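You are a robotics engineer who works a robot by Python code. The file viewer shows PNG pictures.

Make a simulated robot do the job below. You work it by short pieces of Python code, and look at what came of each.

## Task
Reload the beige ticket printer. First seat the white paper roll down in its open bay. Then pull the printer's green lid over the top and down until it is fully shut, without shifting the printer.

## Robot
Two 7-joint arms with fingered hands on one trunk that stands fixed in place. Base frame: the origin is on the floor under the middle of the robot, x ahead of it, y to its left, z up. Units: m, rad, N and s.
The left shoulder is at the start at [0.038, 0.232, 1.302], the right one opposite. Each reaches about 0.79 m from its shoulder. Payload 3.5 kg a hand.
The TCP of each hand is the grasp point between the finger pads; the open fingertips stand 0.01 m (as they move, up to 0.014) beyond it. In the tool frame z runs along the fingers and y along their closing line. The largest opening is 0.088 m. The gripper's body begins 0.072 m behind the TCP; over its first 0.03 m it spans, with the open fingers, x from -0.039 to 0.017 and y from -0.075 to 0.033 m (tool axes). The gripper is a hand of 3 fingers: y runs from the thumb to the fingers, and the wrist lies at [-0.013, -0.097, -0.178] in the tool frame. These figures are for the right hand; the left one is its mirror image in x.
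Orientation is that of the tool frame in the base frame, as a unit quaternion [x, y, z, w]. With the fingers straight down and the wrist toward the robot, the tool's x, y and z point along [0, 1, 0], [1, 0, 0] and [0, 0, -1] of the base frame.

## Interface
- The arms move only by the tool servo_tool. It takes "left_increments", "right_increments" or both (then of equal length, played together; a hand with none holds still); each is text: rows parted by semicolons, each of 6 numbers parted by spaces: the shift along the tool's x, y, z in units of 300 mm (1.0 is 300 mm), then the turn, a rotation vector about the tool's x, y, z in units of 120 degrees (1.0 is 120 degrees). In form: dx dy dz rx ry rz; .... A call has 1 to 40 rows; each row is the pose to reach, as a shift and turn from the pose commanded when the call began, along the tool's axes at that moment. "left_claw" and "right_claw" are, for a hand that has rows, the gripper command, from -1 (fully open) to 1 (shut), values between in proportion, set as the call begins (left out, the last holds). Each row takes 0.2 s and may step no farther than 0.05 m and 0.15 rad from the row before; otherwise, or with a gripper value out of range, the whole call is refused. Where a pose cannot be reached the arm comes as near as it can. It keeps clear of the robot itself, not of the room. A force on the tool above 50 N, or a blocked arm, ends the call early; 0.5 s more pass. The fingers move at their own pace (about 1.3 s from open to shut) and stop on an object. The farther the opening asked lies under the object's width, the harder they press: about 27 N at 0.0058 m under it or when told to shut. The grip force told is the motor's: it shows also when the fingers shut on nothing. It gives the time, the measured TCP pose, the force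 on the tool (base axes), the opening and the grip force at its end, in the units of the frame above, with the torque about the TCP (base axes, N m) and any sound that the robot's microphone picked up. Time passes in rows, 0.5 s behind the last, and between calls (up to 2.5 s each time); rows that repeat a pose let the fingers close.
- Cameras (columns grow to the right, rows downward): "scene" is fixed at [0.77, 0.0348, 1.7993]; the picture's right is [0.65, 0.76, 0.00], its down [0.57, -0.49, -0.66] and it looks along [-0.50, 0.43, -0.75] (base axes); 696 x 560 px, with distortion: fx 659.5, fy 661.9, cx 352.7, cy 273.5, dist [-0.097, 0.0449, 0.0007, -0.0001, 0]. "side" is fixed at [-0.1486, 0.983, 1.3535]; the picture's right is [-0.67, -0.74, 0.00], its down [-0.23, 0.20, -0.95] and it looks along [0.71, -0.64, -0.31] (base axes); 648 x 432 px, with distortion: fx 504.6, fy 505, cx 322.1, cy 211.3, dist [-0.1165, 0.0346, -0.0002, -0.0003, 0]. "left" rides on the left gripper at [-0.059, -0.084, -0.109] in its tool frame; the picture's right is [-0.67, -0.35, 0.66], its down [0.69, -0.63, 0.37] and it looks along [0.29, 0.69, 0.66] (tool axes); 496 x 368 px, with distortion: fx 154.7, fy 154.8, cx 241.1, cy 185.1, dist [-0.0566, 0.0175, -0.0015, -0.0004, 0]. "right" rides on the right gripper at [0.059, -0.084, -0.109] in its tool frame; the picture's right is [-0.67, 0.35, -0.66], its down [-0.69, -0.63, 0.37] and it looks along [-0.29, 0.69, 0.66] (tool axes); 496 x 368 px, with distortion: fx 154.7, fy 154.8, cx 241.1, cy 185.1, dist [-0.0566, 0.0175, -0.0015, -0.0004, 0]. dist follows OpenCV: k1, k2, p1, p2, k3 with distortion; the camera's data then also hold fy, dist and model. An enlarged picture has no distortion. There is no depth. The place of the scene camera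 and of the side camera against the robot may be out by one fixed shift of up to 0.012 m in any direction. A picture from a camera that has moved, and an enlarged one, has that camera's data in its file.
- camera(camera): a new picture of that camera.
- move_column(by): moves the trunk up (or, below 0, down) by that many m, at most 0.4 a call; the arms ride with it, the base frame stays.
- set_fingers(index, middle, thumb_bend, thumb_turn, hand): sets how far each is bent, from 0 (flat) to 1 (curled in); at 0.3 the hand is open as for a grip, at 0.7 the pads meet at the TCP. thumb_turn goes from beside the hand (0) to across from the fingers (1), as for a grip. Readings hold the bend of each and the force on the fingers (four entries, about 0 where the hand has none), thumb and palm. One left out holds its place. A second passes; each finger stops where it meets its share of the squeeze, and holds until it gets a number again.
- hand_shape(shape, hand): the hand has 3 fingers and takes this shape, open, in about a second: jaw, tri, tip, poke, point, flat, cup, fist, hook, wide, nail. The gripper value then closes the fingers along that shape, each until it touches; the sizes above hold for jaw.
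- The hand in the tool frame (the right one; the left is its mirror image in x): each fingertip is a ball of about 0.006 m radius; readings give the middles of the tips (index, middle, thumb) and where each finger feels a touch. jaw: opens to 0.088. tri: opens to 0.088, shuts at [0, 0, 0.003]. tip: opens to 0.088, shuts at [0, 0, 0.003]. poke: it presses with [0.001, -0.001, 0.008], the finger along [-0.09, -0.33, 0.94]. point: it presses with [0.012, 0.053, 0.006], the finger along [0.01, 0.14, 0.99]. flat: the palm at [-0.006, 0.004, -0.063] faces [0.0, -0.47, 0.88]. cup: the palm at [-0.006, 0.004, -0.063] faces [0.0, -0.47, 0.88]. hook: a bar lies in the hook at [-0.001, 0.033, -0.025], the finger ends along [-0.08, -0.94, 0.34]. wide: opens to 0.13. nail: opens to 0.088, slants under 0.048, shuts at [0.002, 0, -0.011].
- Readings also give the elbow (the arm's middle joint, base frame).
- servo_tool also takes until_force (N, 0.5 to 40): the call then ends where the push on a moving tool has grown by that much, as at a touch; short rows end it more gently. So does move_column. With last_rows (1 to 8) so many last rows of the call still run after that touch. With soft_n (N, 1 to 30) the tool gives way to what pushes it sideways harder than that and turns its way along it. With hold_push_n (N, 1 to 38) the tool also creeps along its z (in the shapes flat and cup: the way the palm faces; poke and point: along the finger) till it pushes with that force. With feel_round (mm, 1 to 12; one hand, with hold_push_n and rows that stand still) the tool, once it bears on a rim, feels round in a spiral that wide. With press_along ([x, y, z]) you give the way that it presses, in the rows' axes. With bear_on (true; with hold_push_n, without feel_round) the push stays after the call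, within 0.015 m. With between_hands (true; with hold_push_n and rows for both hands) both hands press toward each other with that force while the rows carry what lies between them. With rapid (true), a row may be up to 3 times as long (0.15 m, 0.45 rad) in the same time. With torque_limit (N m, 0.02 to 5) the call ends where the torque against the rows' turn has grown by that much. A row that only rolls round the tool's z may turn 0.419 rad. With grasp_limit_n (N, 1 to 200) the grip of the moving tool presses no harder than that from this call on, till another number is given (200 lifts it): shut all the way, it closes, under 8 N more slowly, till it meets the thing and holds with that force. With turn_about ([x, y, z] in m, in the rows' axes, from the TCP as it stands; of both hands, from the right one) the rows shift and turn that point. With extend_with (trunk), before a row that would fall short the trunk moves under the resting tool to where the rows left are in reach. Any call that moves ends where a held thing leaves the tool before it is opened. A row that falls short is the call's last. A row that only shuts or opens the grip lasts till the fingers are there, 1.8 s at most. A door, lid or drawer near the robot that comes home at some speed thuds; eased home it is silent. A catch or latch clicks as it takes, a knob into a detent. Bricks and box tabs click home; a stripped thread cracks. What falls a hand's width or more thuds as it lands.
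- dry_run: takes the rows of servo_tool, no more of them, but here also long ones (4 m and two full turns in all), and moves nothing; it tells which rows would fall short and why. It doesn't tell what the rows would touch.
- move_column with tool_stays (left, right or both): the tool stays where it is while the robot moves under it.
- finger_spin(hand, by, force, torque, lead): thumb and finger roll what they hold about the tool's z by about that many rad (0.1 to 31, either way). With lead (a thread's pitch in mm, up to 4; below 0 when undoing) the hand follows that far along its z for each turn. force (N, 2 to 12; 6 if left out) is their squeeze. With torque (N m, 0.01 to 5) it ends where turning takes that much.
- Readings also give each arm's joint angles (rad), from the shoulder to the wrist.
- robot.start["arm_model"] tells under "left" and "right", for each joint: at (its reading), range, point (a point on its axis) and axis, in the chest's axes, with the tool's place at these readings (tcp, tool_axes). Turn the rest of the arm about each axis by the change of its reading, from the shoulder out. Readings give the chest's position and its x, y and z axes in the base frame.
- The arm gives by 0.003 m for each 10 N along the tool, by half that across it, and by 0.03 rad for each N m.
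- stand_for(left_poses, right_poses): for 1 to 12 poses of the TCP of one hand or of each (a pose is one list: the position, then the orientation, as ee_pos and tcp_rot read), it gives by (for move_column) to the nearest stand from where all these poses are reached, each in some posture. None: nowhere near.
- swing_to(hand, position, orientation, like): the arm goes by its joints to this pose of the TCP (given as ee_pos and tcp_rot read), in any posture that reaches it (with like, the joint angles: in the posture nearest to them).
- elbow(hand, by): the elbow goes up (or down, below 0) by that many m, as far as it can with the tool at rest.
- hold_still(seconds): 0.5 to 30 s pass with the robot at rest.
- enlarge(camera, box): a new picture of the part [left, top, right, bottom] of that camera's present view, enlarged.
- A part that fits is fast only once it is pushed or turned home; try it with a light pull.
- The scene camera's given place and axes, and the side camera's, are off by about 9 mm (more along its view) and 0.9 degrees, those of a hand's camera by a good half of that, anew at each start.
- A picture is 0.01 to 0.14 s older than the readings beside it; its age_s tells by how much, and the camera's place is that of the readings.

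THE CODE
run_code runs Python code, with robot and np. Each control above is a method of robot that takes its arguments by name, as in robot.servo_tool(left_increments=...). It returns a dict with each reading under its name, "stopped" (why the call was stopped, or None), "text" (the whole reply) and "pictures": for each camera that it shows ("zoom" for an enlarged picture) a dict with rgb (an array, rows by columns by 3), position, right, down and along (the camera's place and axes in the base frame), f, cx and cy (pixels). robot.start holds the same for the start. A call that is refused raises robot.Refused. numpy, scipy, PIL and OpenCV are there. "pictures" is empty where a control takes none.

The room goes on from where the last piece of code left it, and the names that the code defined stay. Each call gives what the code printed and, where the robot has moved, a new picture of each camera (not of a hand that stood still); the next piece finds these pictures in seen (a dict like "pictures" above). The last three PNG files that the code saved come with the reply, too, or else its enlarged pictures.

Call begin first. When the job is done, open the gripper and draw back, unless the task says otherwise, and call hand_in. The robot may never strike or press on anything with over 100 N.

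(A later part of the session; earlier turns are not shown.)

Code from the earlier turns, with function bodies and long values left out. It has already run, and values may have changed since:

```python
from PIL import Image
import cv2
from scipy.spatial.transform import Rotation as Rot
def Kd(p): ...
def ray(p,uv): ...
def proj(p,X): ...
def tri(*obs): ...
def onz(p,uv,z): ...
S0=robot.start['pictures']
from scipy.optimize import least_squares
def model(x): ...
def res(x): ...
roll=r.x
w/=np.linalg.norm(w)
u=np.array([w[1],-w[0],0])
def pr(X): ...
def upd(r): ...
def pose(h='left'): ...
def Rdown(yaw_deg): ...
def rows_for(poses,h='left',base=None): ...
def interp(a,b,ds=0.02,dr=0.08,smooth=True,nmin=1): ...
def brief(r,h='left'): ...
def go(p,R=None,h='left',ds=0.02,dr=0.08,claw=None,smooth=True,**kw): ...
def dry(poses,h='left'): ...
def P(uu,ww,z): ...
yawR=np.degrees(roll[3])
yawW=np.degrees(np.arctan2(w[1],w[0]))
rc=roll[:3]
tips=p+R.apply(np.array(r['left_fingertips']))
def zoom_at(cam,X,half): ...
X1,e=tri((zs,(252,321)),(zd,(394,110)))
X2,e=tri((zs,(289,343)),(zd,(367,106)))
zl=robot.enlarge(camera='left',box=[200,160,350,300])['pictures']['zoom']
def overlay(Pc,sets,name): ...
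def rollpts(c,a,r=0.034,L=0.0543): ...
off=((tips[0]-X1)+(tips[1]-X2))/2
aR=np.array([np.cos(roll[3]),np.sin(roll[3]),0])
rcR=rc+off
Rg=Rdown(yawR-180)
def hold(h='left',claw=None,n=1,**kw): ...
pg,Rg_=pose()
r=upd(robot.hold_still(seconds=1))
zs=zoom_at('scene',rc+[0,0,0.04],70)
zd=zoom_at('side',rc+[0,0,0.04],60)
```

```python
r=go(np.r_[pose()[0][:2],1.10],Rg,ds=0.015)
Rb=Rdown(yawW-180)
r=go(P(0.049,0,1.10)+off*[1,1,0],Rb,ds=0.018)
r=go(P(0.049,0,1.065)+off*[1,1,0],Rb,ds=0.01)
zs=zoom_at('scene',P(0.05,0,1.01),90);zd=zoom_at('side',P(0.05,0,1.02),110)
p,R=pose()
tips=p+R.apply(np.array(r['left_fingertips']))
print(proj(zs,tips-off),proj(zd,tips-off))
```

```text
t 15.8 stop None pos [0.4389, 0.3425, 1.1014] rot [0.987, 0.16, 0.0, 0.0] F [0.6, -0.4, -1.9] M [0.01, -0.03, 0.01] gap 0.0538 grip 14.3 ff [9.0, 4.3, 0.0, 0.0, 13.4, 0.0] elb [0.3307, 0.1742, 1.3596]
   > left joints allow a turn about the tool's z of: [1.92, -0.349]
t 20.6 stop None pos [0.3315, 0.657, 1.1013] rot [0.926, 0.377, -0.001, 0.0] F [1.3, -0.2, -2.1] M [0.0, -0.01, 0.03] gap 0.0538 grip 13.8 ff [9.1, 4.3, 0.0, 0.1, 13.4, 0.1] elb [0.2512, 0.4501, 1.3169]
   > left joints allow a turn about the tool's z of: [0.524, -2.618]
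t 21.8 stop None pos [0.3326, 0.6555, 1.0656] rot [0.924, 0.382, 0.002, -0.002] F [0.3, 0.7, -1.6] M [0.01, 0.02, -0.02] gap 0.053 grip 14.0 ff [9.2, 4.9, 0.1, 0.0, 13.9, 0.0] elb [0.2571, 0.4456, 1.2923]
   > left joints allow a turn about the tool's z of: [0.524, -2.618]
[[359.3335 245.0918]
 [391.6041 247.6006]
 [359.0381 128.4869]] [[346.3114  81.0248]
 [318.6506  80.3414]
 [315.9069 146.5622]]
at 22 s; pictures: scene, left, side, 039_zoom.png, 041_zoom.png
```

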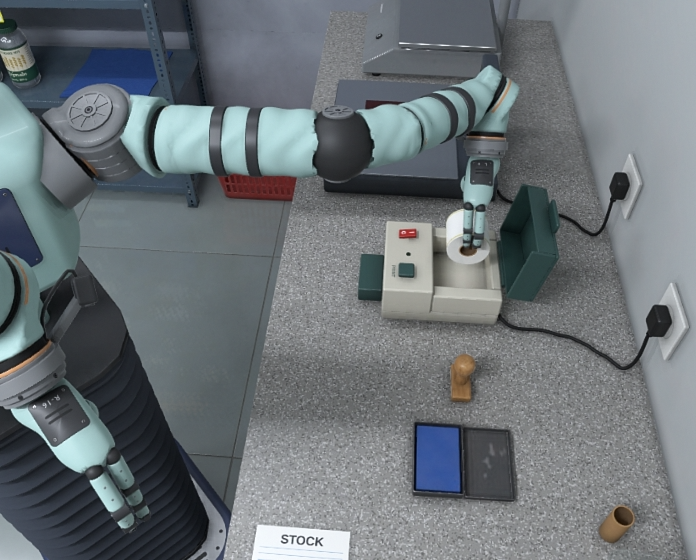

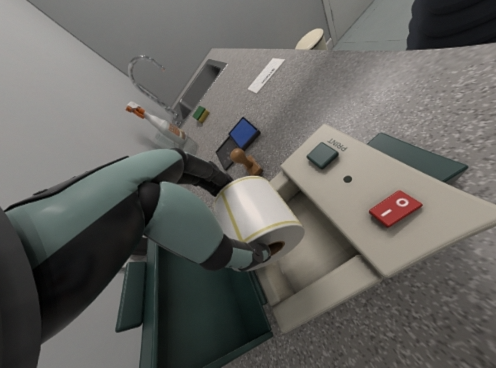

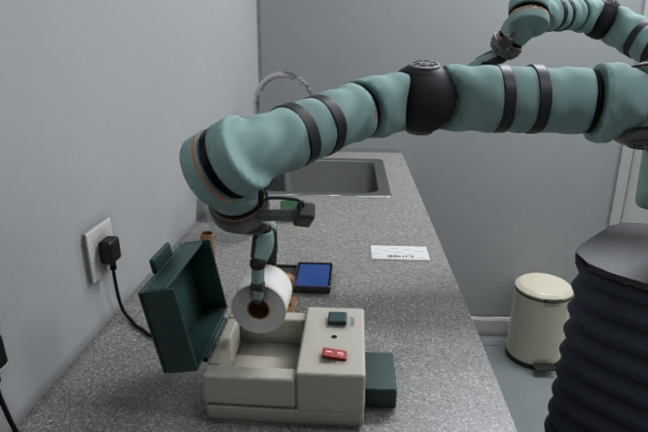

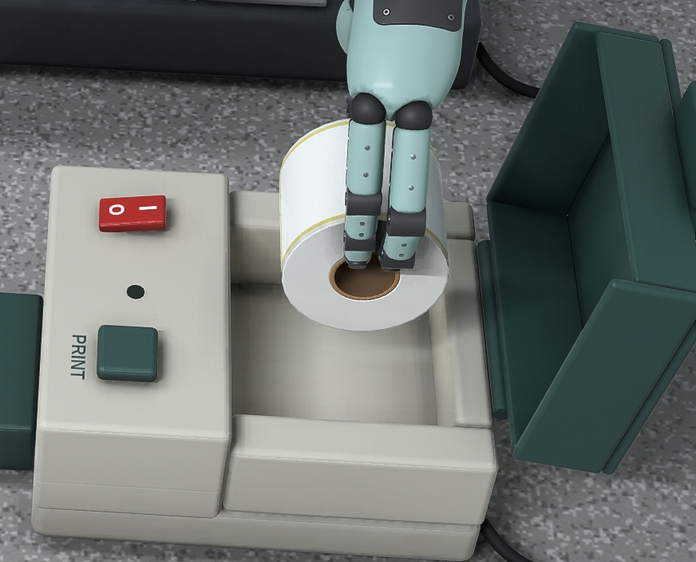

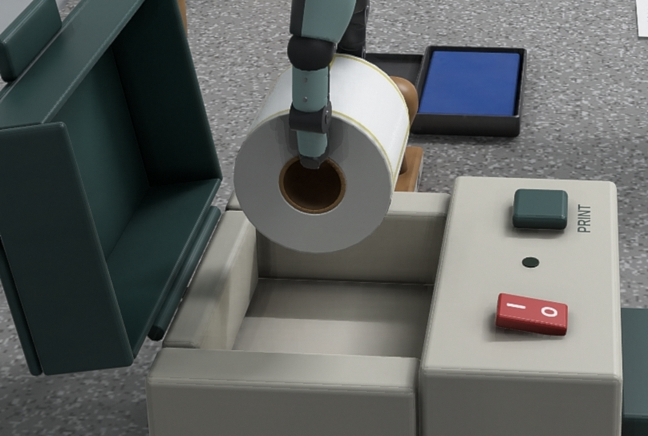

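```python
def rollfit(cs,cd,zs,zd,yaw0):
    def res(x):
        c=x[:3];a=np.array([np.cos(yaw0),np.sin(yaw0),0]);L=0.0543
        return np.r_[proj(zs,c-a*L/2)[0]-cs,proj(zd,c+a*L/2)[0]-cd]
    q=least_squares(res,P(0.05,0,1.04));return q.x,q.fun
c,f=rollfit((365,275),(313,184),zs,zd,np.radians(yawW));print(c,pr(c),f,pose()[0]-c)
```

```text
[0.3332 0.6538 1.048 ] [ 0.0513 -0.0032  1.048 ] [ 0.7669 -0.114   0.7998  0.1756] [-0.0006  0.0017  0.0176]
at 22 s; pictures: none, as the robot has not moved
```

```python
p,R=pose()
tgt=p-u*0.002+w*0.003
r=go(np.r_[tgt[:2],1.02],Rb,ds=0.006,until_force=4)
if not r['stopped']:
    r=go(np.r_[tgt[:2],0.994],Rb,ds=0.002,until_force=3,smooth=False)
r=upd(robot.hold_still(seconds=1));brief(r);print(r['left_fingertips'])
zs=zoom_at('scene',P(0.05,0,0.99),90);zd=zoom_at('side',P(0.05,0,1.0),110)
```

```text
t 24.0 stop None pos [0.3298, 0.6572, 1.018] rot [0.924, 0.382, 0.001, -0.001] F [-0.1, -0.3, -1.4] M [-0.02, -0.01, -0.01] gap 0.0525 grip 14.8 ff [8.6, 4.5, 0.1, 0.1, 13.2, 0.0] elb [0.2491, 0.4496, 1.2567]
   > left joints allow a turn about the tool's z of: [0.349, -2.443]
t 27.1 stop None pos [0.3265, 0.6554, 0.9947] rot [0.924, 0.382, -0.004, 0.002] F [-0.2, -1.0, -1.0] M [0.05, 0.0, 0.05] gap 0.0528 grip 14.2 ff [8.9, 4.2, 0.0, 0.1, 13.2, 0.0] elb [0.2443, 0.4544, 1.2413]
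   > left joints allow a turn about the tool's z of: [0.349, -2.443]
t 28.1 stop None pos [0.3266, 0.6553, 0.9948] rot [0.924, 0.382, -0.004, 0.002] F [0.7, 0.3, -0.9] M [0.02, 0.04, -0.01] gap 0.0538 grip 13.5 ff [9.1, 4.2, 0.0, 0.0, 13.1, 0.1] elb [0.2443, 0.4544, 1.2413]
[[-0.0055, 0.0337, 0.0024], [0.0094, 0.0353, 0.0043], [0.0016, -0.0329, 0.0028]]
at 28 s; pictures: scene, left, side, 047_zoom.png, 049_zoom.png
```

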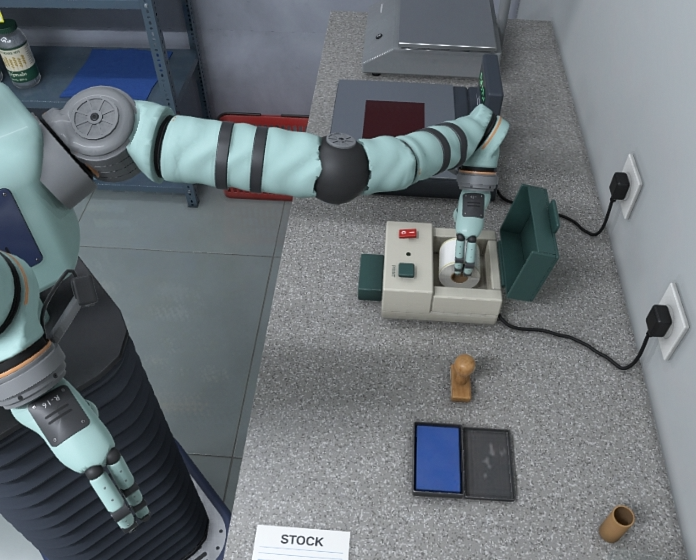

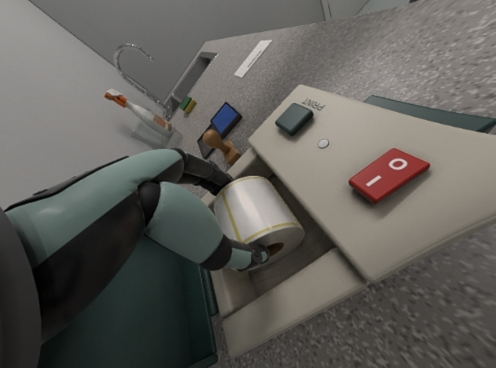

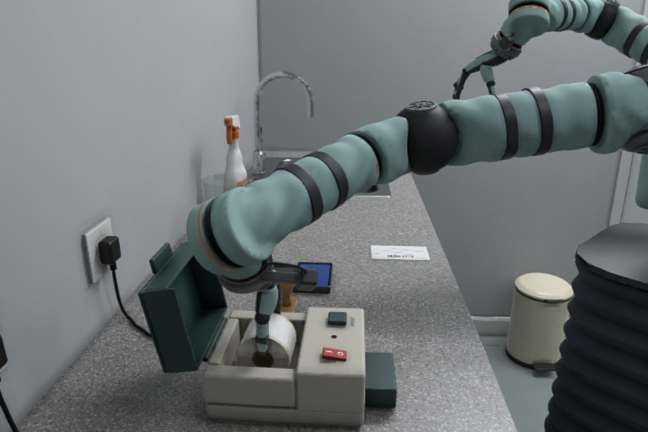

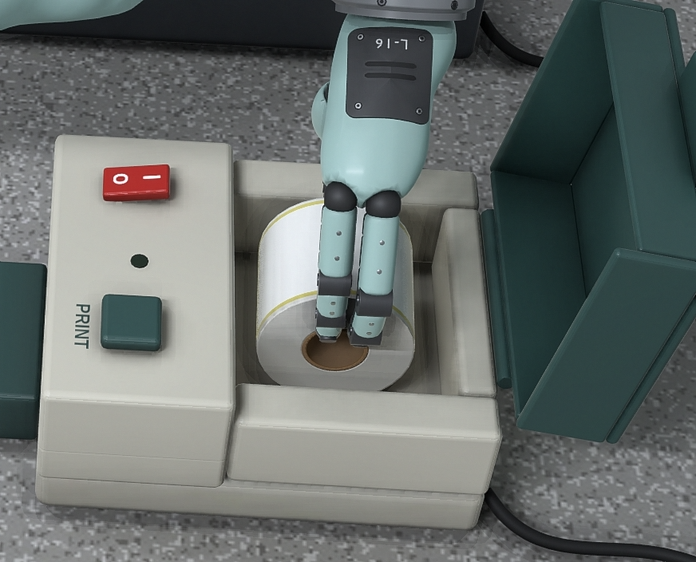

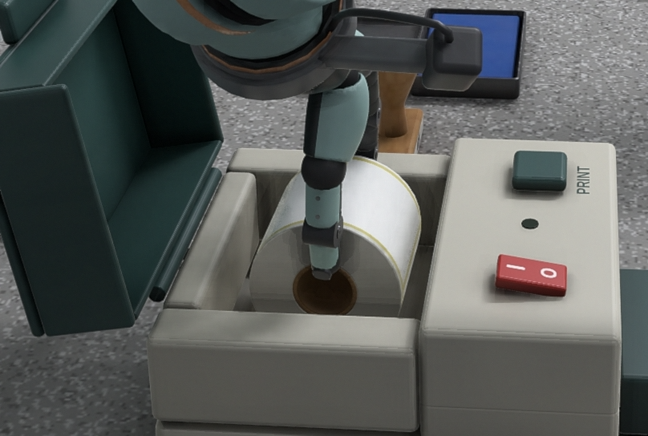

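```python
c,f=rollfit((335,349),(324,291),zs,zd,np.radians(yawW));print(c,pr(c),f,pose()[0]-c)
p,R=pose()
r=go(p+[0,0,-0.004],R,ds=0.001,until_force=3,smooth=False)
r=upd(robot.hold_still(seconds=1.5));brief(r);print(r['left_fingertips'])
```

```text
[0.3278 0.6537 0.978 ] [0.0474 0.0006 0.978 ] [ 3.6887 -0.4279  3.776   0.7166] [-0.0012  0.0016  0.0168]
t 29.3 stop stopped in row 3 (left hand): the force on the tool changed by as much as was asked; the commanded pose now lies on the row's line, as far along as the tool got pos [0.3288, 0.6558, 0.9958] rot [0.924, 0.382, -0.004, 0.001] F [0.4, 0.2, -1.3] M [0.03, -0.02, 0.01] gap 0.0545 grip 14.3 ff [8.9, 4.5, 0.0, 0.0, 13.5, 0.1] elb [0.2443, 0.4544, 1.2413]
   > left joints allow a turn about the tool's z of: [0.349, -2.443]
   > stopped in row 3 (left hand): the force on the tool changed by as much as was asked; the commanded pose now lies on the row's line, as far along as the tool got
t 30.8 stop None pos [0.3273, 0.6545, 0.9952] rot [0.924, 0.382, -0.004, 0.002] F [-0.6, 0.2, 1.0] M [0.0, 0.0, 0.01] gap 0.0545 grip 14.7 ff [8.6, 4.6, 0.1, 0.0, 13.6, 0.0] elb [0.2465, 0.4503, 1.2428]
[[-0.0055, 0.0337, 0.0024], [0.0088, 0.0342, 0.0026], [0.0007, -0.0324, 0.0034]]
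at 31 s; pictures: scene, side
```

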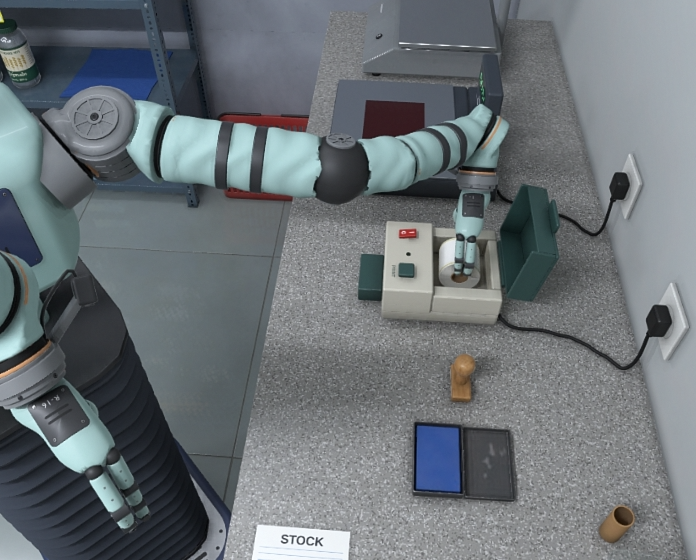

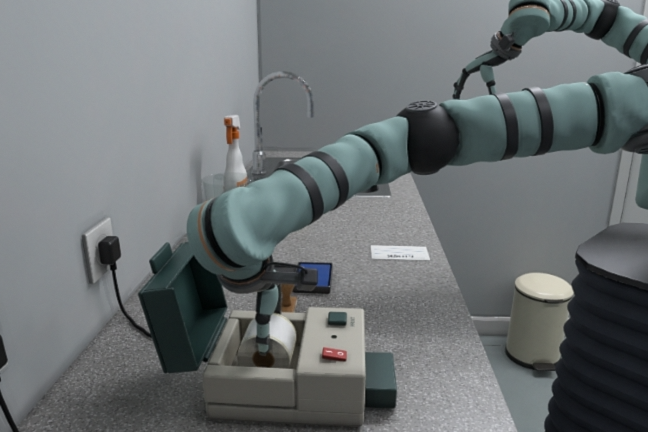

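```python
r=hold(claw=-0.75,n=4)
p,R=pose()
r=go(p+[0,0,0.05],Rb,ds=0.008)
r=go(p+[0,0,0.19]-u*0.02,Rb,ds=0.02)
zs=zoom_at('scene',P(0.08,0,1.02),90);zd=zoom_at('side',P(0.08,0,1.02),120)
zl=robot.enlarge(camera='left',box=[130,140,400,368])['pictures']['zoom']
```

```text
t 32.5 stop None pos [0.3274, 0.6544, 0.9952] rot [0.924, 0.382, -0.004, 0.002] F [0.6, -1.2, -0.1] M [-0.02, 0.0, 0.04] gap 0.077 grip 0.1 ff [0.0, 0.0, 0.0, 0.1, 0.0, 0.0] elb [0.2478, 0.453, 1.2384]
   > left joints allow a turn about the tool's z of: [0.349, -2.443]
t 34.3 stop None pos [0.3281, 0.6565, 1.0439] rot [0.924, 0.383, -0.001, 0.0] F [0.5, 0.2, 0.4] M [-0.01, 0.0, -0.02] gap 0.077 grip 0.0 ff [0.0, 0.0, 0.1, 0.1, 0.0, 0.1] elb [0.2553, 0.4462, 1.2761]
   > left joints allow a turn about the tool's z of: [0.524, -2.618]
t 36.3 stop None pos [0.3122, 0.6391, 1.1847] rot [0.924, 0.383, -0.002, 0.0] F [-0.1, 0.2, -0.3] M [-0.02, 0.03, 0.0] gap 0.077 grip 0.1 ff [0.1, 0.1, 0.0, 0.0, 0.0, 0.0] elb [0.2502, 0.4279, 1.3903]
   > left joints allow a turn about the tool's z of: [0.698, -3.491]
at 36 s; pictures: scene, left, side, 058_zoom.png, 060_zoom.png, 061_zoom.png
```

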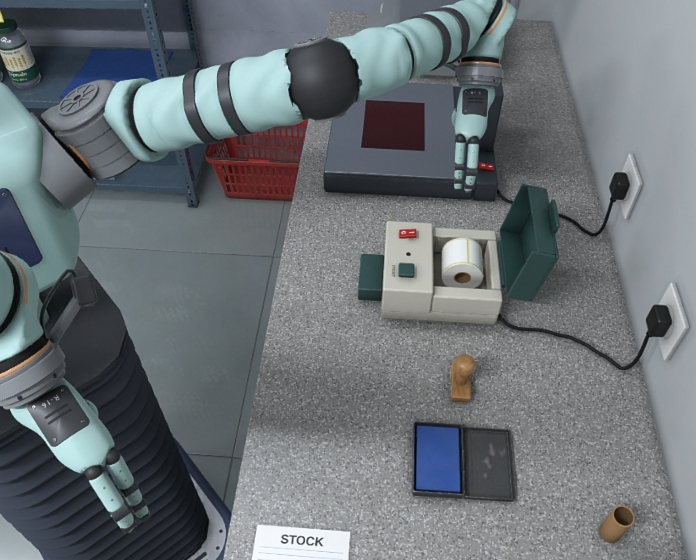

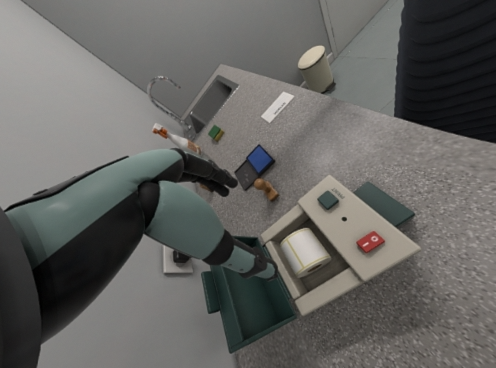

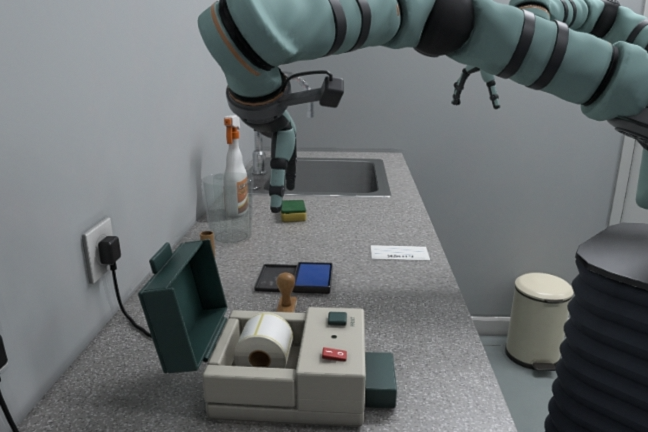

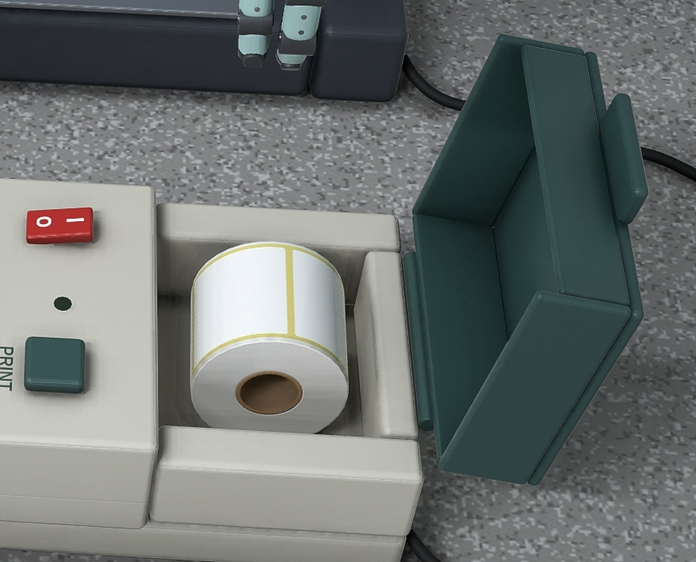

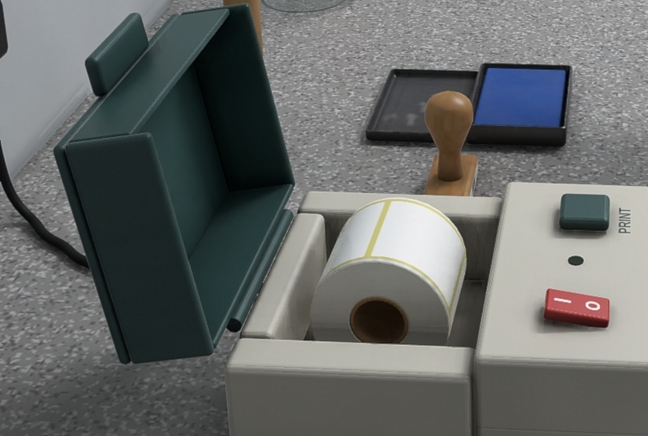

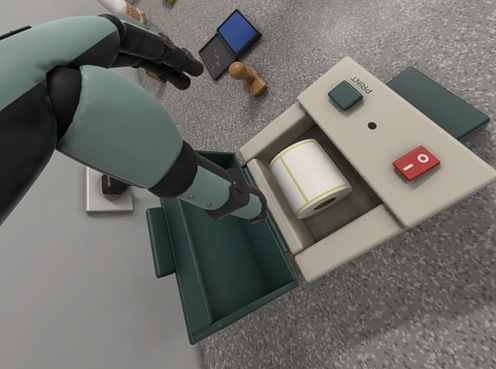

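```python
c,f=rollfit((269,392),(379,320),zs,zd,np.radians(yawW));print('roll',pr(c),f)
pp={'tab_top_far':((622,95),(93,59)),'tab_top_near':((641,194),(135,15)),'lid_rim_tip_far':((503,35),(150,134)),'lid_rim_tip_near':((540,293),(248,5)),'lid_top_tip_far':((595,53),(57,146)),
'lid_rim_base_far':((414,212),(213,354)),'lid_rim_base_near':((440,468),(293,184)),'hinge_far':((409,255),(235,325)),'hinge_near':((425,425),(287,213))}
for k,(a,b) in pp.items():
    X,e=tri((zs,a),(zd,b));print(k,pr(X),e)
print('plug',[pr(tri((S0['scene'],(658,319)),(S0['side'],(109,249)))[0])])
print('plate',[pr(tri((S0['scene'],(672,282)),(S0['side'],(84,234)))[0])])
zt=zoom_at('scene',P(0.17,0,1.08),55);ztd=zoom_at('side',P(0.17,0,1.08),60)
```

```text
roll [ 0.0517 -0.0001  0.9787] [ 2.484  -0.3058  2.7703  0.5437]
tab_top_far [0.1787 0.0266 1.1117] [0.0011 0.0011]
tab_top_near [ 0.1793 -0.0296  1.111 ] [0.0012 0.0012]
lid_rim_tip_far [0.1374 0.0742 1.0991] [0.0005 0.0005]
lid_rim_tip_near [ 0.1369 -0.076   1.0999] [0.0001 0.0001]
lid_top_tip_far [0.1779 0.0744 1.0921] [0.0011 0.0011]
lid_rim_base_far [0.1184 0.0752 0.9914] [0.0005 0.0005]
lid_rim_base_near [ 0.1184 -0.0766  0.9933] [0.0008 0.0008]
hinge_far [0.1152 0.0501 0.9892] [0.001 0.001]
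hinge_near [ 0.1151 -0.0506  0.99  ] [0.0013 0.0013]
plug [array([ 0.325 , -0.1474,  1.0503])]
plate [array([ 0.3411, -0.1086,  1.0896])]
at 36 s; pictures: 064_zoom.png, 066_zoom.png
```

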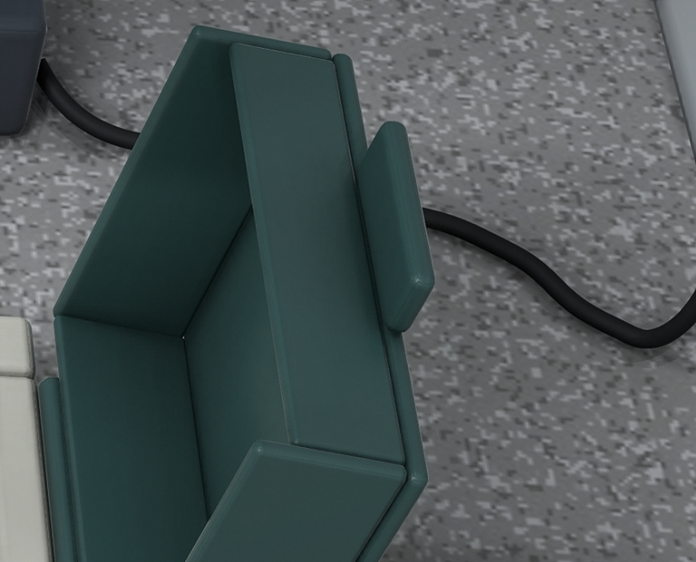

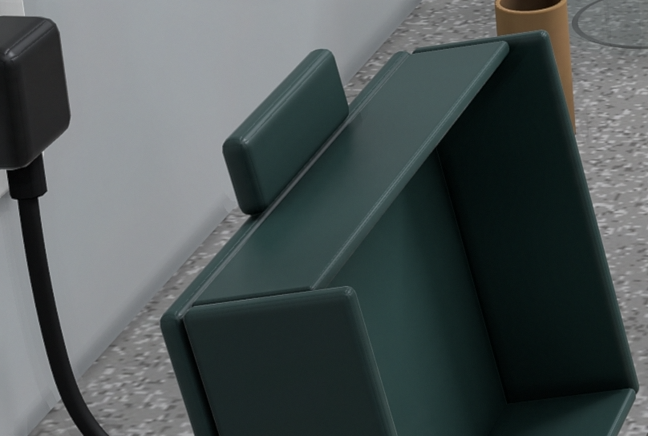

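```python
Zv=np.array([0,0,1.])
def Rp(phi_deg):
    f=np.radians(phi_deg);z=u*np.sin(f)-Zv*np.cos(f);y=u*np.cos(f)+Zv*np.sin(f)
    return Rot.from_matrix(np.stack([np.cross(y,z),y,z],1))
H=np.array([0.115,0.990]);off2=np.array([0.0,0.0015,-0.004])
def L(th,a,b,ww=0):
    t=np.radians(th);q=H+a*np.array([-np.cos(t),np.sin(t)])+b*np.array([np.sin(t),np.cos(t)])
    return P(q[0],ww,q[1])
def phi_of(th): return np.interp(th,[0,30,63,100],[45,24,2,-15])
def cage(th,ta=0.121,tb=0.029,thumb=np.array([0,-0.016,0.003])):
    R=Rp(phi_of(th));return L(th,ta,tb)+off2-R.apply(thumb),R
p0,R0=cage(100)
path=[(p0+[0,0,0.07],R0)]+[cage(t) for t in range(100,-1,-10)]
for p_,R_ in path: print(pr(p_),pr(p_+R_.apply([0.013,-0.097,-0.178])))
r=dry(path)
```

```text
[0.1819 0.0011 1.1689] [0.1342 0.0141 1.3659]
[0.1819 0.0011 1.0989] [0.1342 0.0141 1.2959]
[0.1613 0.0011 1.1071] [0.0981 0.0141 1.2997]
[0.1398 0.0011 1.1116] [0.0613 0.0141 1.2985]
[0.118  0.0011 1.1123] [0.0248 0.0141 1.2923]
[0.0964 0.0011 1.1094] [-0.0128  0.0141  1.2802]
[0.0757 0.0011 1.1032] [-0.0526  0.0141  1.2602]
[0.0564 0.0011 1.0936] [-0.0892  0.0141  1.2346]
[0.0392 0.0011 1.0809] [-0.1218  0.0141  1.204 ]
[0.0244 0.0011 1.0654] [-0.1504  0.0141  1.1681]
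[0.0127 0.0011 1.0478] [-0.1733  0.0141  1.1283]
[0.0043 0.0011 1.0284] [-0.1902  0.0141  1.0857]
left hand would fall short: row 1, 2 (row 1: the arm is stretched; short by 0.007 m and 0.07 rad; another posture of the arm reaches the last pose; with extend_with the robot looks for a place from which the rows are in reach)
left fingertips at the last pose, as now bent (base frame): [[0.326, 0.643, 1.059], [0.316, 0.653, 1.059], [0.278, 0.603, 0.995]]
at 36 s; pictures: scene, side
```

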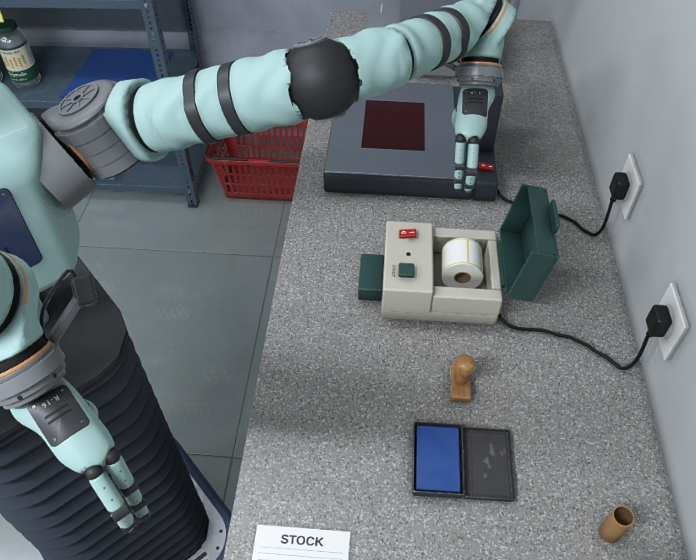

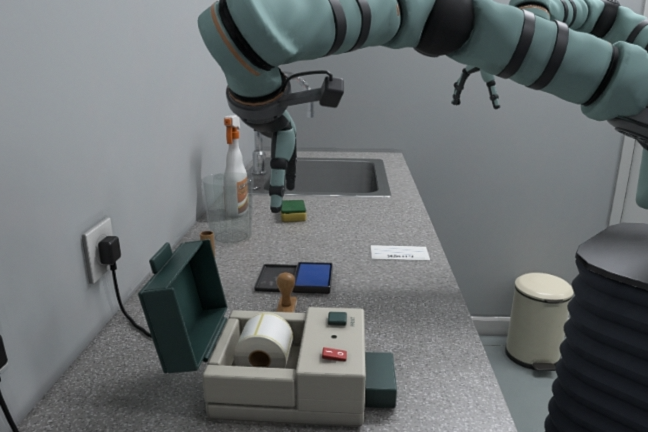

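```python
def phi_of(th): return np.interp(th,[0,30,63,100],[45,26,7,0])
p0,R0=cage(100)
path=[(p0+[0,0,0.07],R0)]+[cage(t) for t in range(100,-1,-10)]
r=dry(path)
if 'every row' in r['text']:
    r=go(P(0.08,0,1.18),R0,claw=0.25,dr=0.09)
    r=go(p0+[0,0,0.04],R0,ds=0.012)
    print(r['left_fingertips'],r['left_joint angles'])
    zt=zoom_at('scene',P(0.17,0,1.13),55);ztd=zoom_at('side',P(0.17,0,1.13),60)
    p,R=pose();tips=p+R.apply(np.array(r['left_fingertips']))
    print(proj(zt,tips-off2),proj(ztd,tips-off2))
```

```text
every row is in reach
left fingertips at the last pose, as now bent (base frame): [[0.326, 0.643, 1.059], [0.316, 0.653, 1.059], [0.278, 0.603, 0.995]]
t 40.2 stop None pos [0.3529, 0.6755, 1.1808] rot [0.389, 0.921, 0.002, 0.004] F [-0.6, -0.3, 0.2] M [-0.01, 0.0, 0.02] gap 0.0323 grip 0.0 ff [0.0, 0.0, 0.1, 0.1, 0.0, 0.0] elb [0.3104, 0.3574, 1.2369]
   > left joints allow a turn about the tool's z of: [1.571, -1.222]
t 42.4 stop None pos [0.4208, 0.7519, 1.1436] rot [0.381, 0.925, 0.0, -0.002] F [0.5, -0.6, 0.3] M [0.01, 0.02, -0.01] gap 0.0323 grip 0.1 ff [0.0, 0.1, 0.0, 0.1, 0.0, 0.0] elb [0.2742, 0.4226, 1.2466]
   > left joints allow a turn about the tool's z of: [0.524, -0.698]
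[[-0.0053, 0.0217, 0.0043], [0.0094, 0.0232, 0.0034], [0.0, -0.0231, 0.0022]] [1.215, 0.784, 1.484, 0.976, 1.932, 1.621, 2.044]
[[499.5145 258.2141]
 [497.2947 214.7884]
 [310.4874 227.915 ]] [[192.7083 160.8554]
 [160.5535 178.2874]
 [370.3356 162.9867]]
at 42 s; pictures: scene, left, side, 073_zoom.png, 075_zoom.png
```

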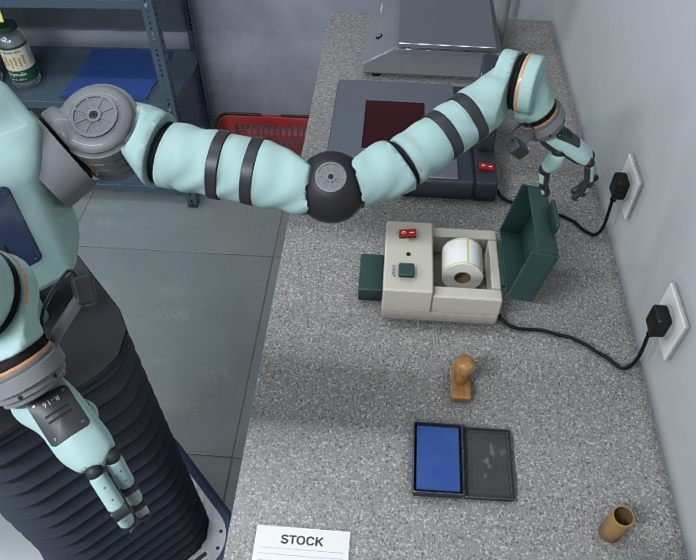

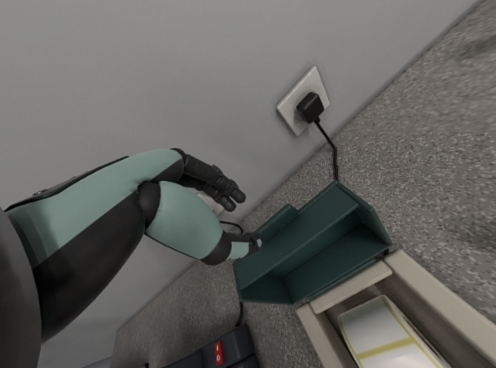

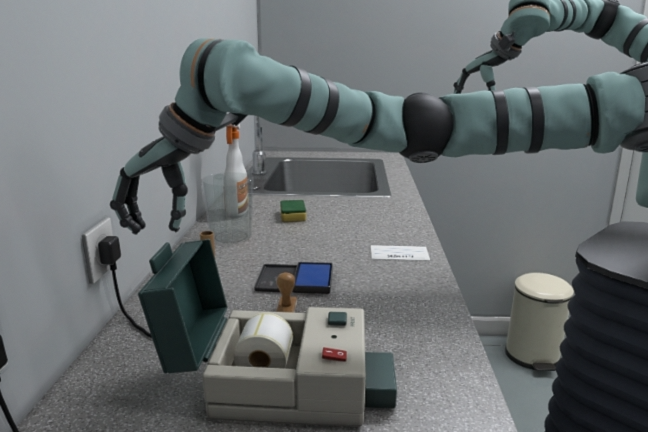

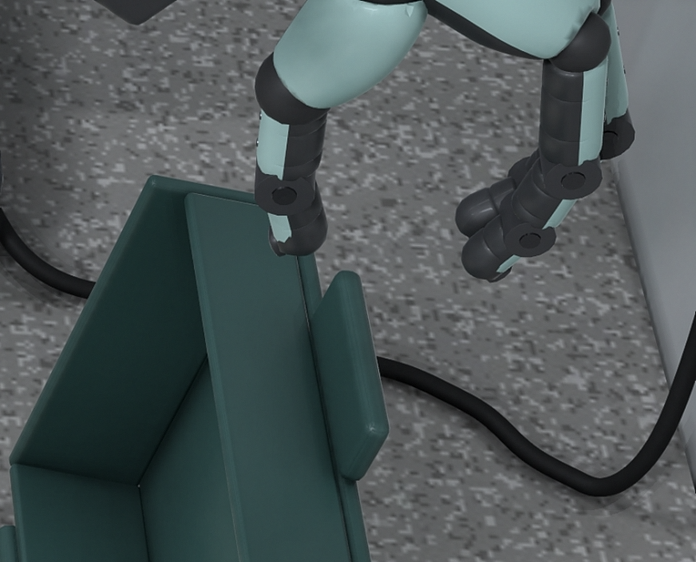

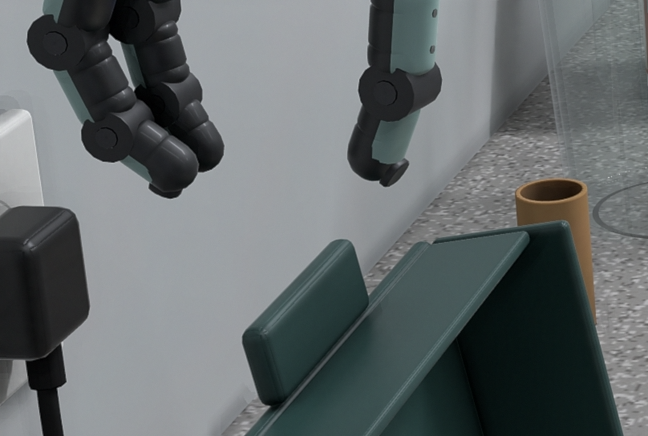

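```python
ds=[]
for t,a,b in zip(tips,[(486,256),(479,217),(302,231)],[(200,148),(174,168),(372,157)]):
    X,e=tri((zt,a),(ztd,b));ds.append(t-X);print(pr(X),pr(t),e)
off2=np.mean(ds,0);print(off2,off2@u,off2@w)
for a,b in (((345,273),(252,333)),((376,428),(343,243)),((352,478),(364,311))):
    X,e=tri((zt,a),(ztd,b));print(pr(X),e)
print(pr(L(100,0.131,0.042)),pr(L(100,0.111,0.042)))
```

```text
[ 0.2005 -0.0026  1.1455] [ 0.2044 -0.0005  1.1392] [0.0013 0.0013]
[0.2009 0.0114 1.1455] [0.2058 0.0142 1.1402] [0.0013 0.0013]
[0.1573 0.0023 1.146 ] [0.1595 0.0045 1.1414] [0.0012 0.0012]
[ 0.0009  0.0043 -0.0054] 0.003659929886466936 0.002405440722229808
[0.1792 0.0275 1.1114] [0.0019 0.0019]
[ 0.1788 -0.0289  1.1117] [0.0011 0.0011]
[ 0.1762 -0.029   1.0937] [0. 0.]
[ 0.1791 -0.      1.1117] [0.1756 0.     1.092 ]
at 42 s; pictures: none, as the robot has not moved
```

```python
def phi_of(th): return np.interp(th,[0,30,63,100],[50,30,10,-8])
SEP=0.034
def cage(th,ta=0.122,extra=0.0):
    ph=phi_of(th);R=Rp(ph);d=np.radians(90-th-ph)
    tb=0.0515-SEP*np.cos(d)+extra
    return L(th,ta,tb)+off2-R.apply([0,-SEP/2,0.003]),R
pe,Re=cage(100,extra=0.0075)
r=dry([(pe+[0,0,0.03],Re),(pe,Re)]+[cage(t) for t in range(100,-1,-10)])
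if 'every row' in r['text']:
    r=go(pe+[0,0,0.03],Re,claw=0.51,ds=0.005,dr=0.03)
    print(r['left_fingertips'])
    r=go(pe,Re,ds=0.004,until_force=3.5)
    print(pe,r['left_fingertips'])
    zt=zoom_at('scene',P(0.17,0,1.11),55);ztd=zoom_at('side',P(0.17,0,1.11),60)
```

```text
left hand would fall short: row 13 (row 13: joint 3, 5 at its end (1 is at the shoulder); short by 0.008 m and 0.052 rad; another posture of the arm reaches the last pose; with extend_with the robot looks for a place from which the rows are in reach)
left fingertips at the last pose, as now bent (base frame): [[0.313, 0.631, 1.039], [0.303, 0.641, 1.041], [0.288, 0.613, 1.006]]
at 42 s; pictures: scene, side
```

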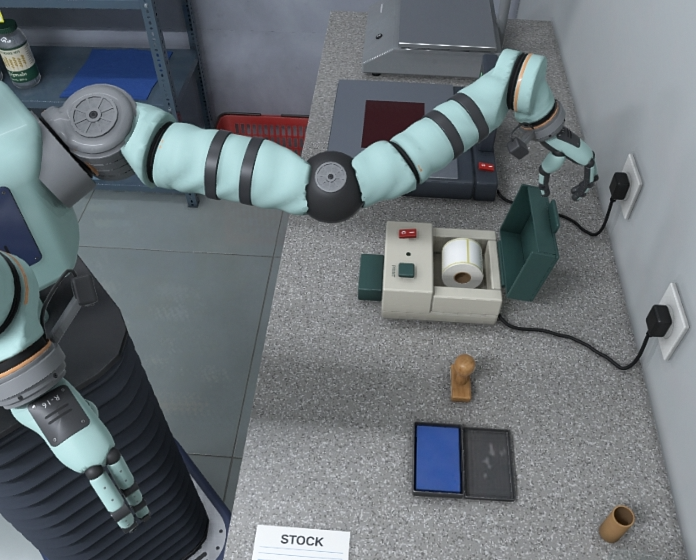

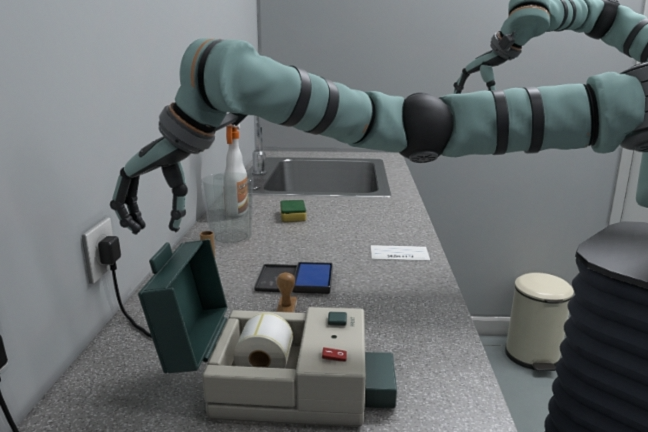

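```python
def phi_of(th): return np.interp(th,[0,30,63,100],[42,28,10,-8])
pe,Re=cage(100,extra=0.0075)
r=dry([(pe+[0,0,0.03],Re),(pe,Re)]+[cage(t) for t in range(100,-6,-5)])
if 'every row' in r['text']:
    r=go(pe+[0,0,0.03],Re,claw=0.51,ds=0.005,dr=0.03)
    print(r['left_fingertips'])
    r=go(pe,Re,ds=0.004,until_force=3.5)
    print(pe,r['left_fingertips'])
    zt=zoom_at('scene',P(0.17,0,1.11),55);ztd=zoom_at('side',P(0.17,0,1.11),60)
```

```text
every row is in reach
left fingertips at the last pose, as now bent (base frame): [[0.315, 0.632, 1.03], [0.305, 0.642, 1.032], [0.287, 0.612, 1.001]]
t 44.0 stop None pos [0.4225, 0.7467, 1.1319] rot [0.384, 0.921, -0.063, -0.025] F [-0.3, -0.4, -0.1] M [-0.03, 0.0, 0.01] gap 0.0213 grip 0.0 ff [0.0, 0.0, 0.0, 0.0, 0.0, 0.1] elb [0.2577, 0.4428, 1.2627]
   > left joints allow a turn about the tool's z of: [0.349, -0.698]
[[-0.0039, 0.0168, 0.0028], [0.0096, 0.0175, 0.005], [0.0001, -0.0175, 0.002]]
t 46.3 stop None pos [0.4223, 0.75, 1.1017] rot [0.385, 0.92, -0.066, -0.027] F [-0.5, -0.4, 0.5] M [0.01, 0.0, -0.01] gap 0.0213 grip 0.0 ff [0.0, 0.1, 0.0, 0.0, 0.0, 0.0] elb [0.2547, 0.4434, 1.2513]
   > left joints allow a turn about the tool's z of: [0.349, -0.524]
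[0.4218 0.7497 1.101 ] [[-0.0039, 0.0168, 0.0028], [0.0096, 0.0175, 0.005], [0.0001, -0.0175, 0.002]]
at 46 s; pictures: scene, left, side, 083_zoom.png, 085_zoom.png
```

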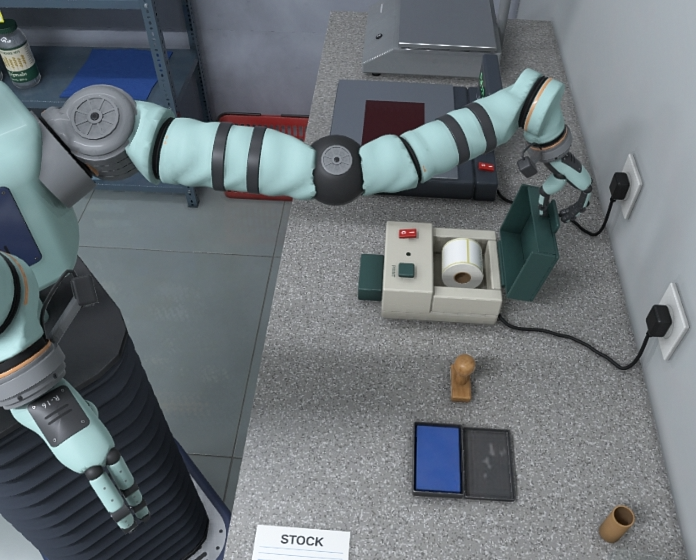

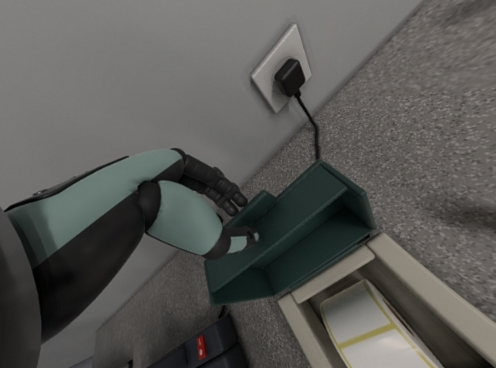

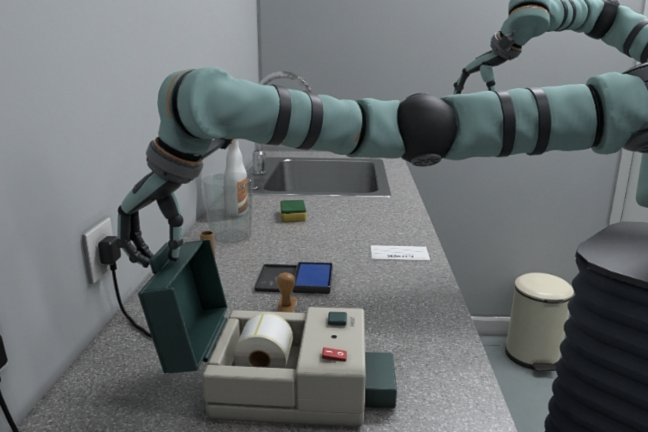

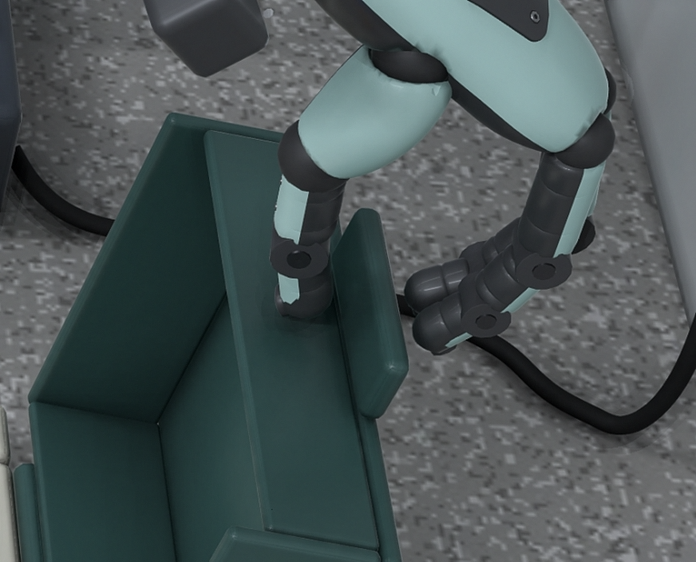

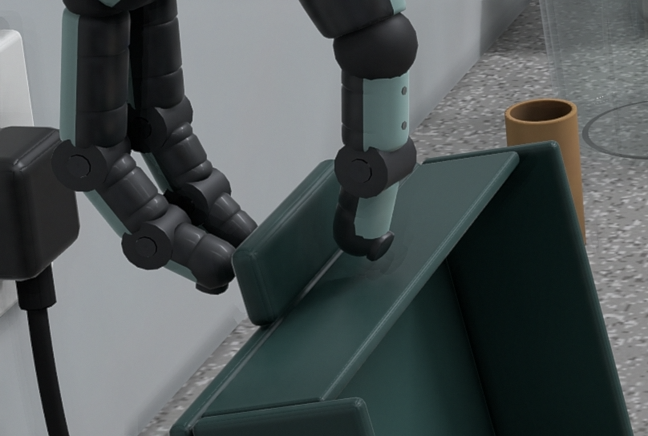

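```python
def arc(th0,th1,step=2,**kw):
    n=int(np.ceil(abs(th1-th0)/step))
    ps=[cage(t) for t in np.linspace(th0,th1,n+1)]
    r=upd(robot.servo_tool(left_increments=rows_for(ps),**kw));brief(r)
    print('target',ps[-1][0],'joints',r['left_joint angles'],'tips',r['left_fingertips'])
    return r
def lidpts(th):
    out=[]
    for ww in (-0.075,0.075):
        out+=[L(th,a,b,ww) for a,b in ((0.111,0.003),(0.111,0.0443),(0.002,0.003),(0.002,0.0443))]
    out+=[L(th,0.131,0.042,ww) for ww in (-0.028,0.028)]
    return np.array(out)
def look(th):
    global zt,ztd
    c=L(th,0.07,0.03)
    zt=zoom_at('scene',c,100);ztd=zoom_at('side',c,120)
    overlay(zt,[(lidpts(th),(255,0,0))],'a.png');overlay(ztd,[(lidpts(th),(255,0,0))],'b.png')
r=arc(100,72,until_force=4)
r=upd(robot.hold_still(seconds=1));brief(r)
look(72)
```

```text
t 49.9 stop None pos [0.3744, 0.7009, 1.1098] rot [0.381, 0.923, 0.046, 0.018] F [-0.2, 0.8, 1.2] M [0.0, 0.0, -0.03] gap 0.0214 grip 0.0 ff [0.4, 0.2, 0.1, 0.0, 0.0, 0.0] elb [0.2995, 0.3554, 1.1858]
   > left joints allow a turn about the tool's z of: [1.571, -0.873]
target [0.3744 0.7026 1.1109] joints [1.136, 0.497, 1.569, 1.548, 2.021, 1.766, 1.738] tips [[-0.0051, 0.0175, 0.0029], [0.0096, 0.0175, 0.005], [0.0001, -0.0175, 0.002]]
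t 50.9 stop None pos [0.3744, 0.701, 1.11] rot [0.381, 0.923, 0.046, 0.017] F [0.8, -0.4, 0.1] M [-0.01, -0.02, 0.03] gap 0.022 grip 0.1 ff [0.3, 0.0, 0.1, 0.0, 0.1, 0.0] elb [0.2995, 0.3554, 1.1858]
at 51 s; pictures: scene, left, side, a.png, b.png
```

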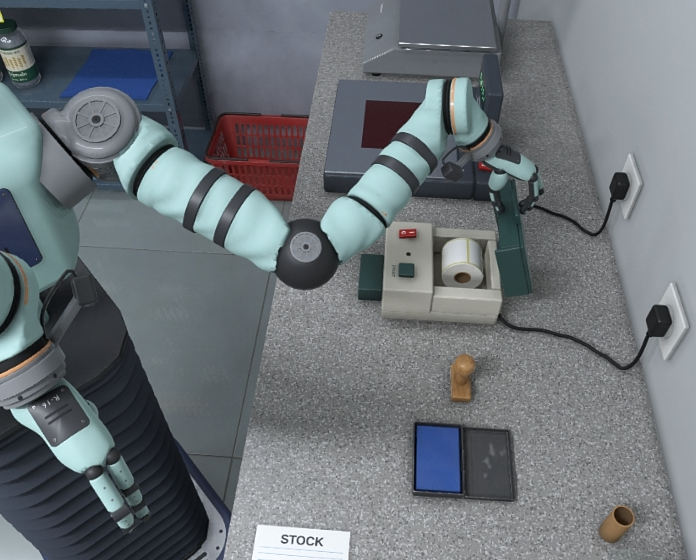

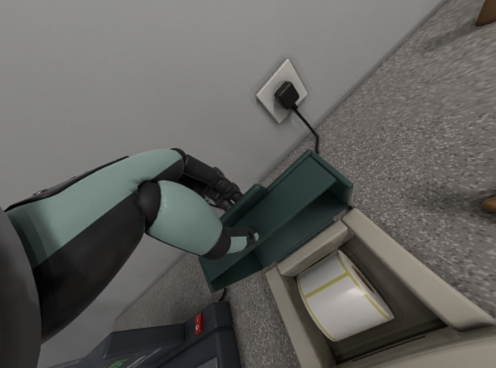

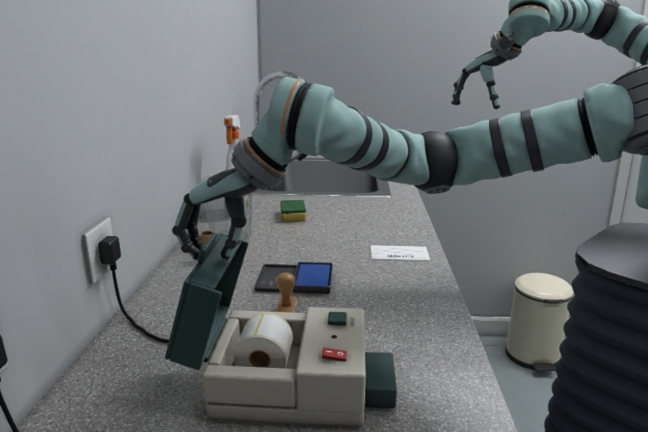

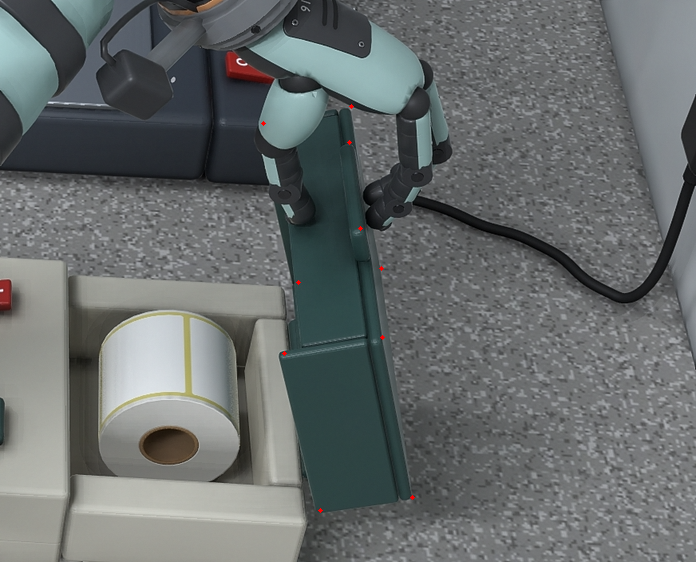

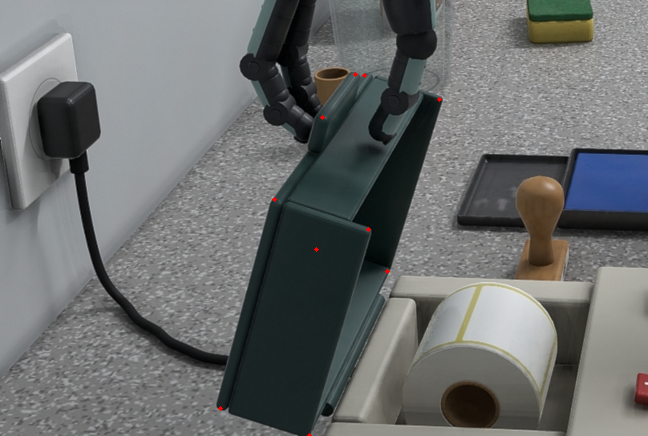

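```python
r=arc(72,45,until_force=4)
r=upd(robot.hold_still(seconds=1));brief(r)
look(45)
```

```text
t 54.3 stop None pos [0.3358, 0.6673, 1.0944] rot [0.379, 0.909, 0.159, 0.066] F [1.2, 0.5, 0.3] M [0.04, 0.01, -0.03] gap 0.0212 grip 0.1 ff [0.5, 0.0, 0.0, 0.0, 0.0, 0.0] elb [0.2925, 0.308, 1.139]
   > left joints allow a turn about the tool's z of: [1.92, -1.047]
target [0.3369 0.6652 1.0941] joints [1.063, 0.291, 1.691, 1.939, 2.349, 1.763, 1.546] tips [[-0.0054, 0.0166, 0.0038], [0.0095, 0.0169, 0.0031], [0.0001, -0.0175, 0.002]]
t 55.3 stop None pos [0.3358, 0.667, 1.0943] rot [0.379, 0.909, 0.158, 0.066] F [0.5, 0.0, 0.2] M [-0.01, 0.02, 0.01] gap 0.0229 grip 0.1 ff [0.1, 0.0, 0.0, 0.0, 0.0, 0.1] elb [0.2925, 0.308, 1.139]
at 55 s; pictures: scene, left, side, a.png, b.png
```

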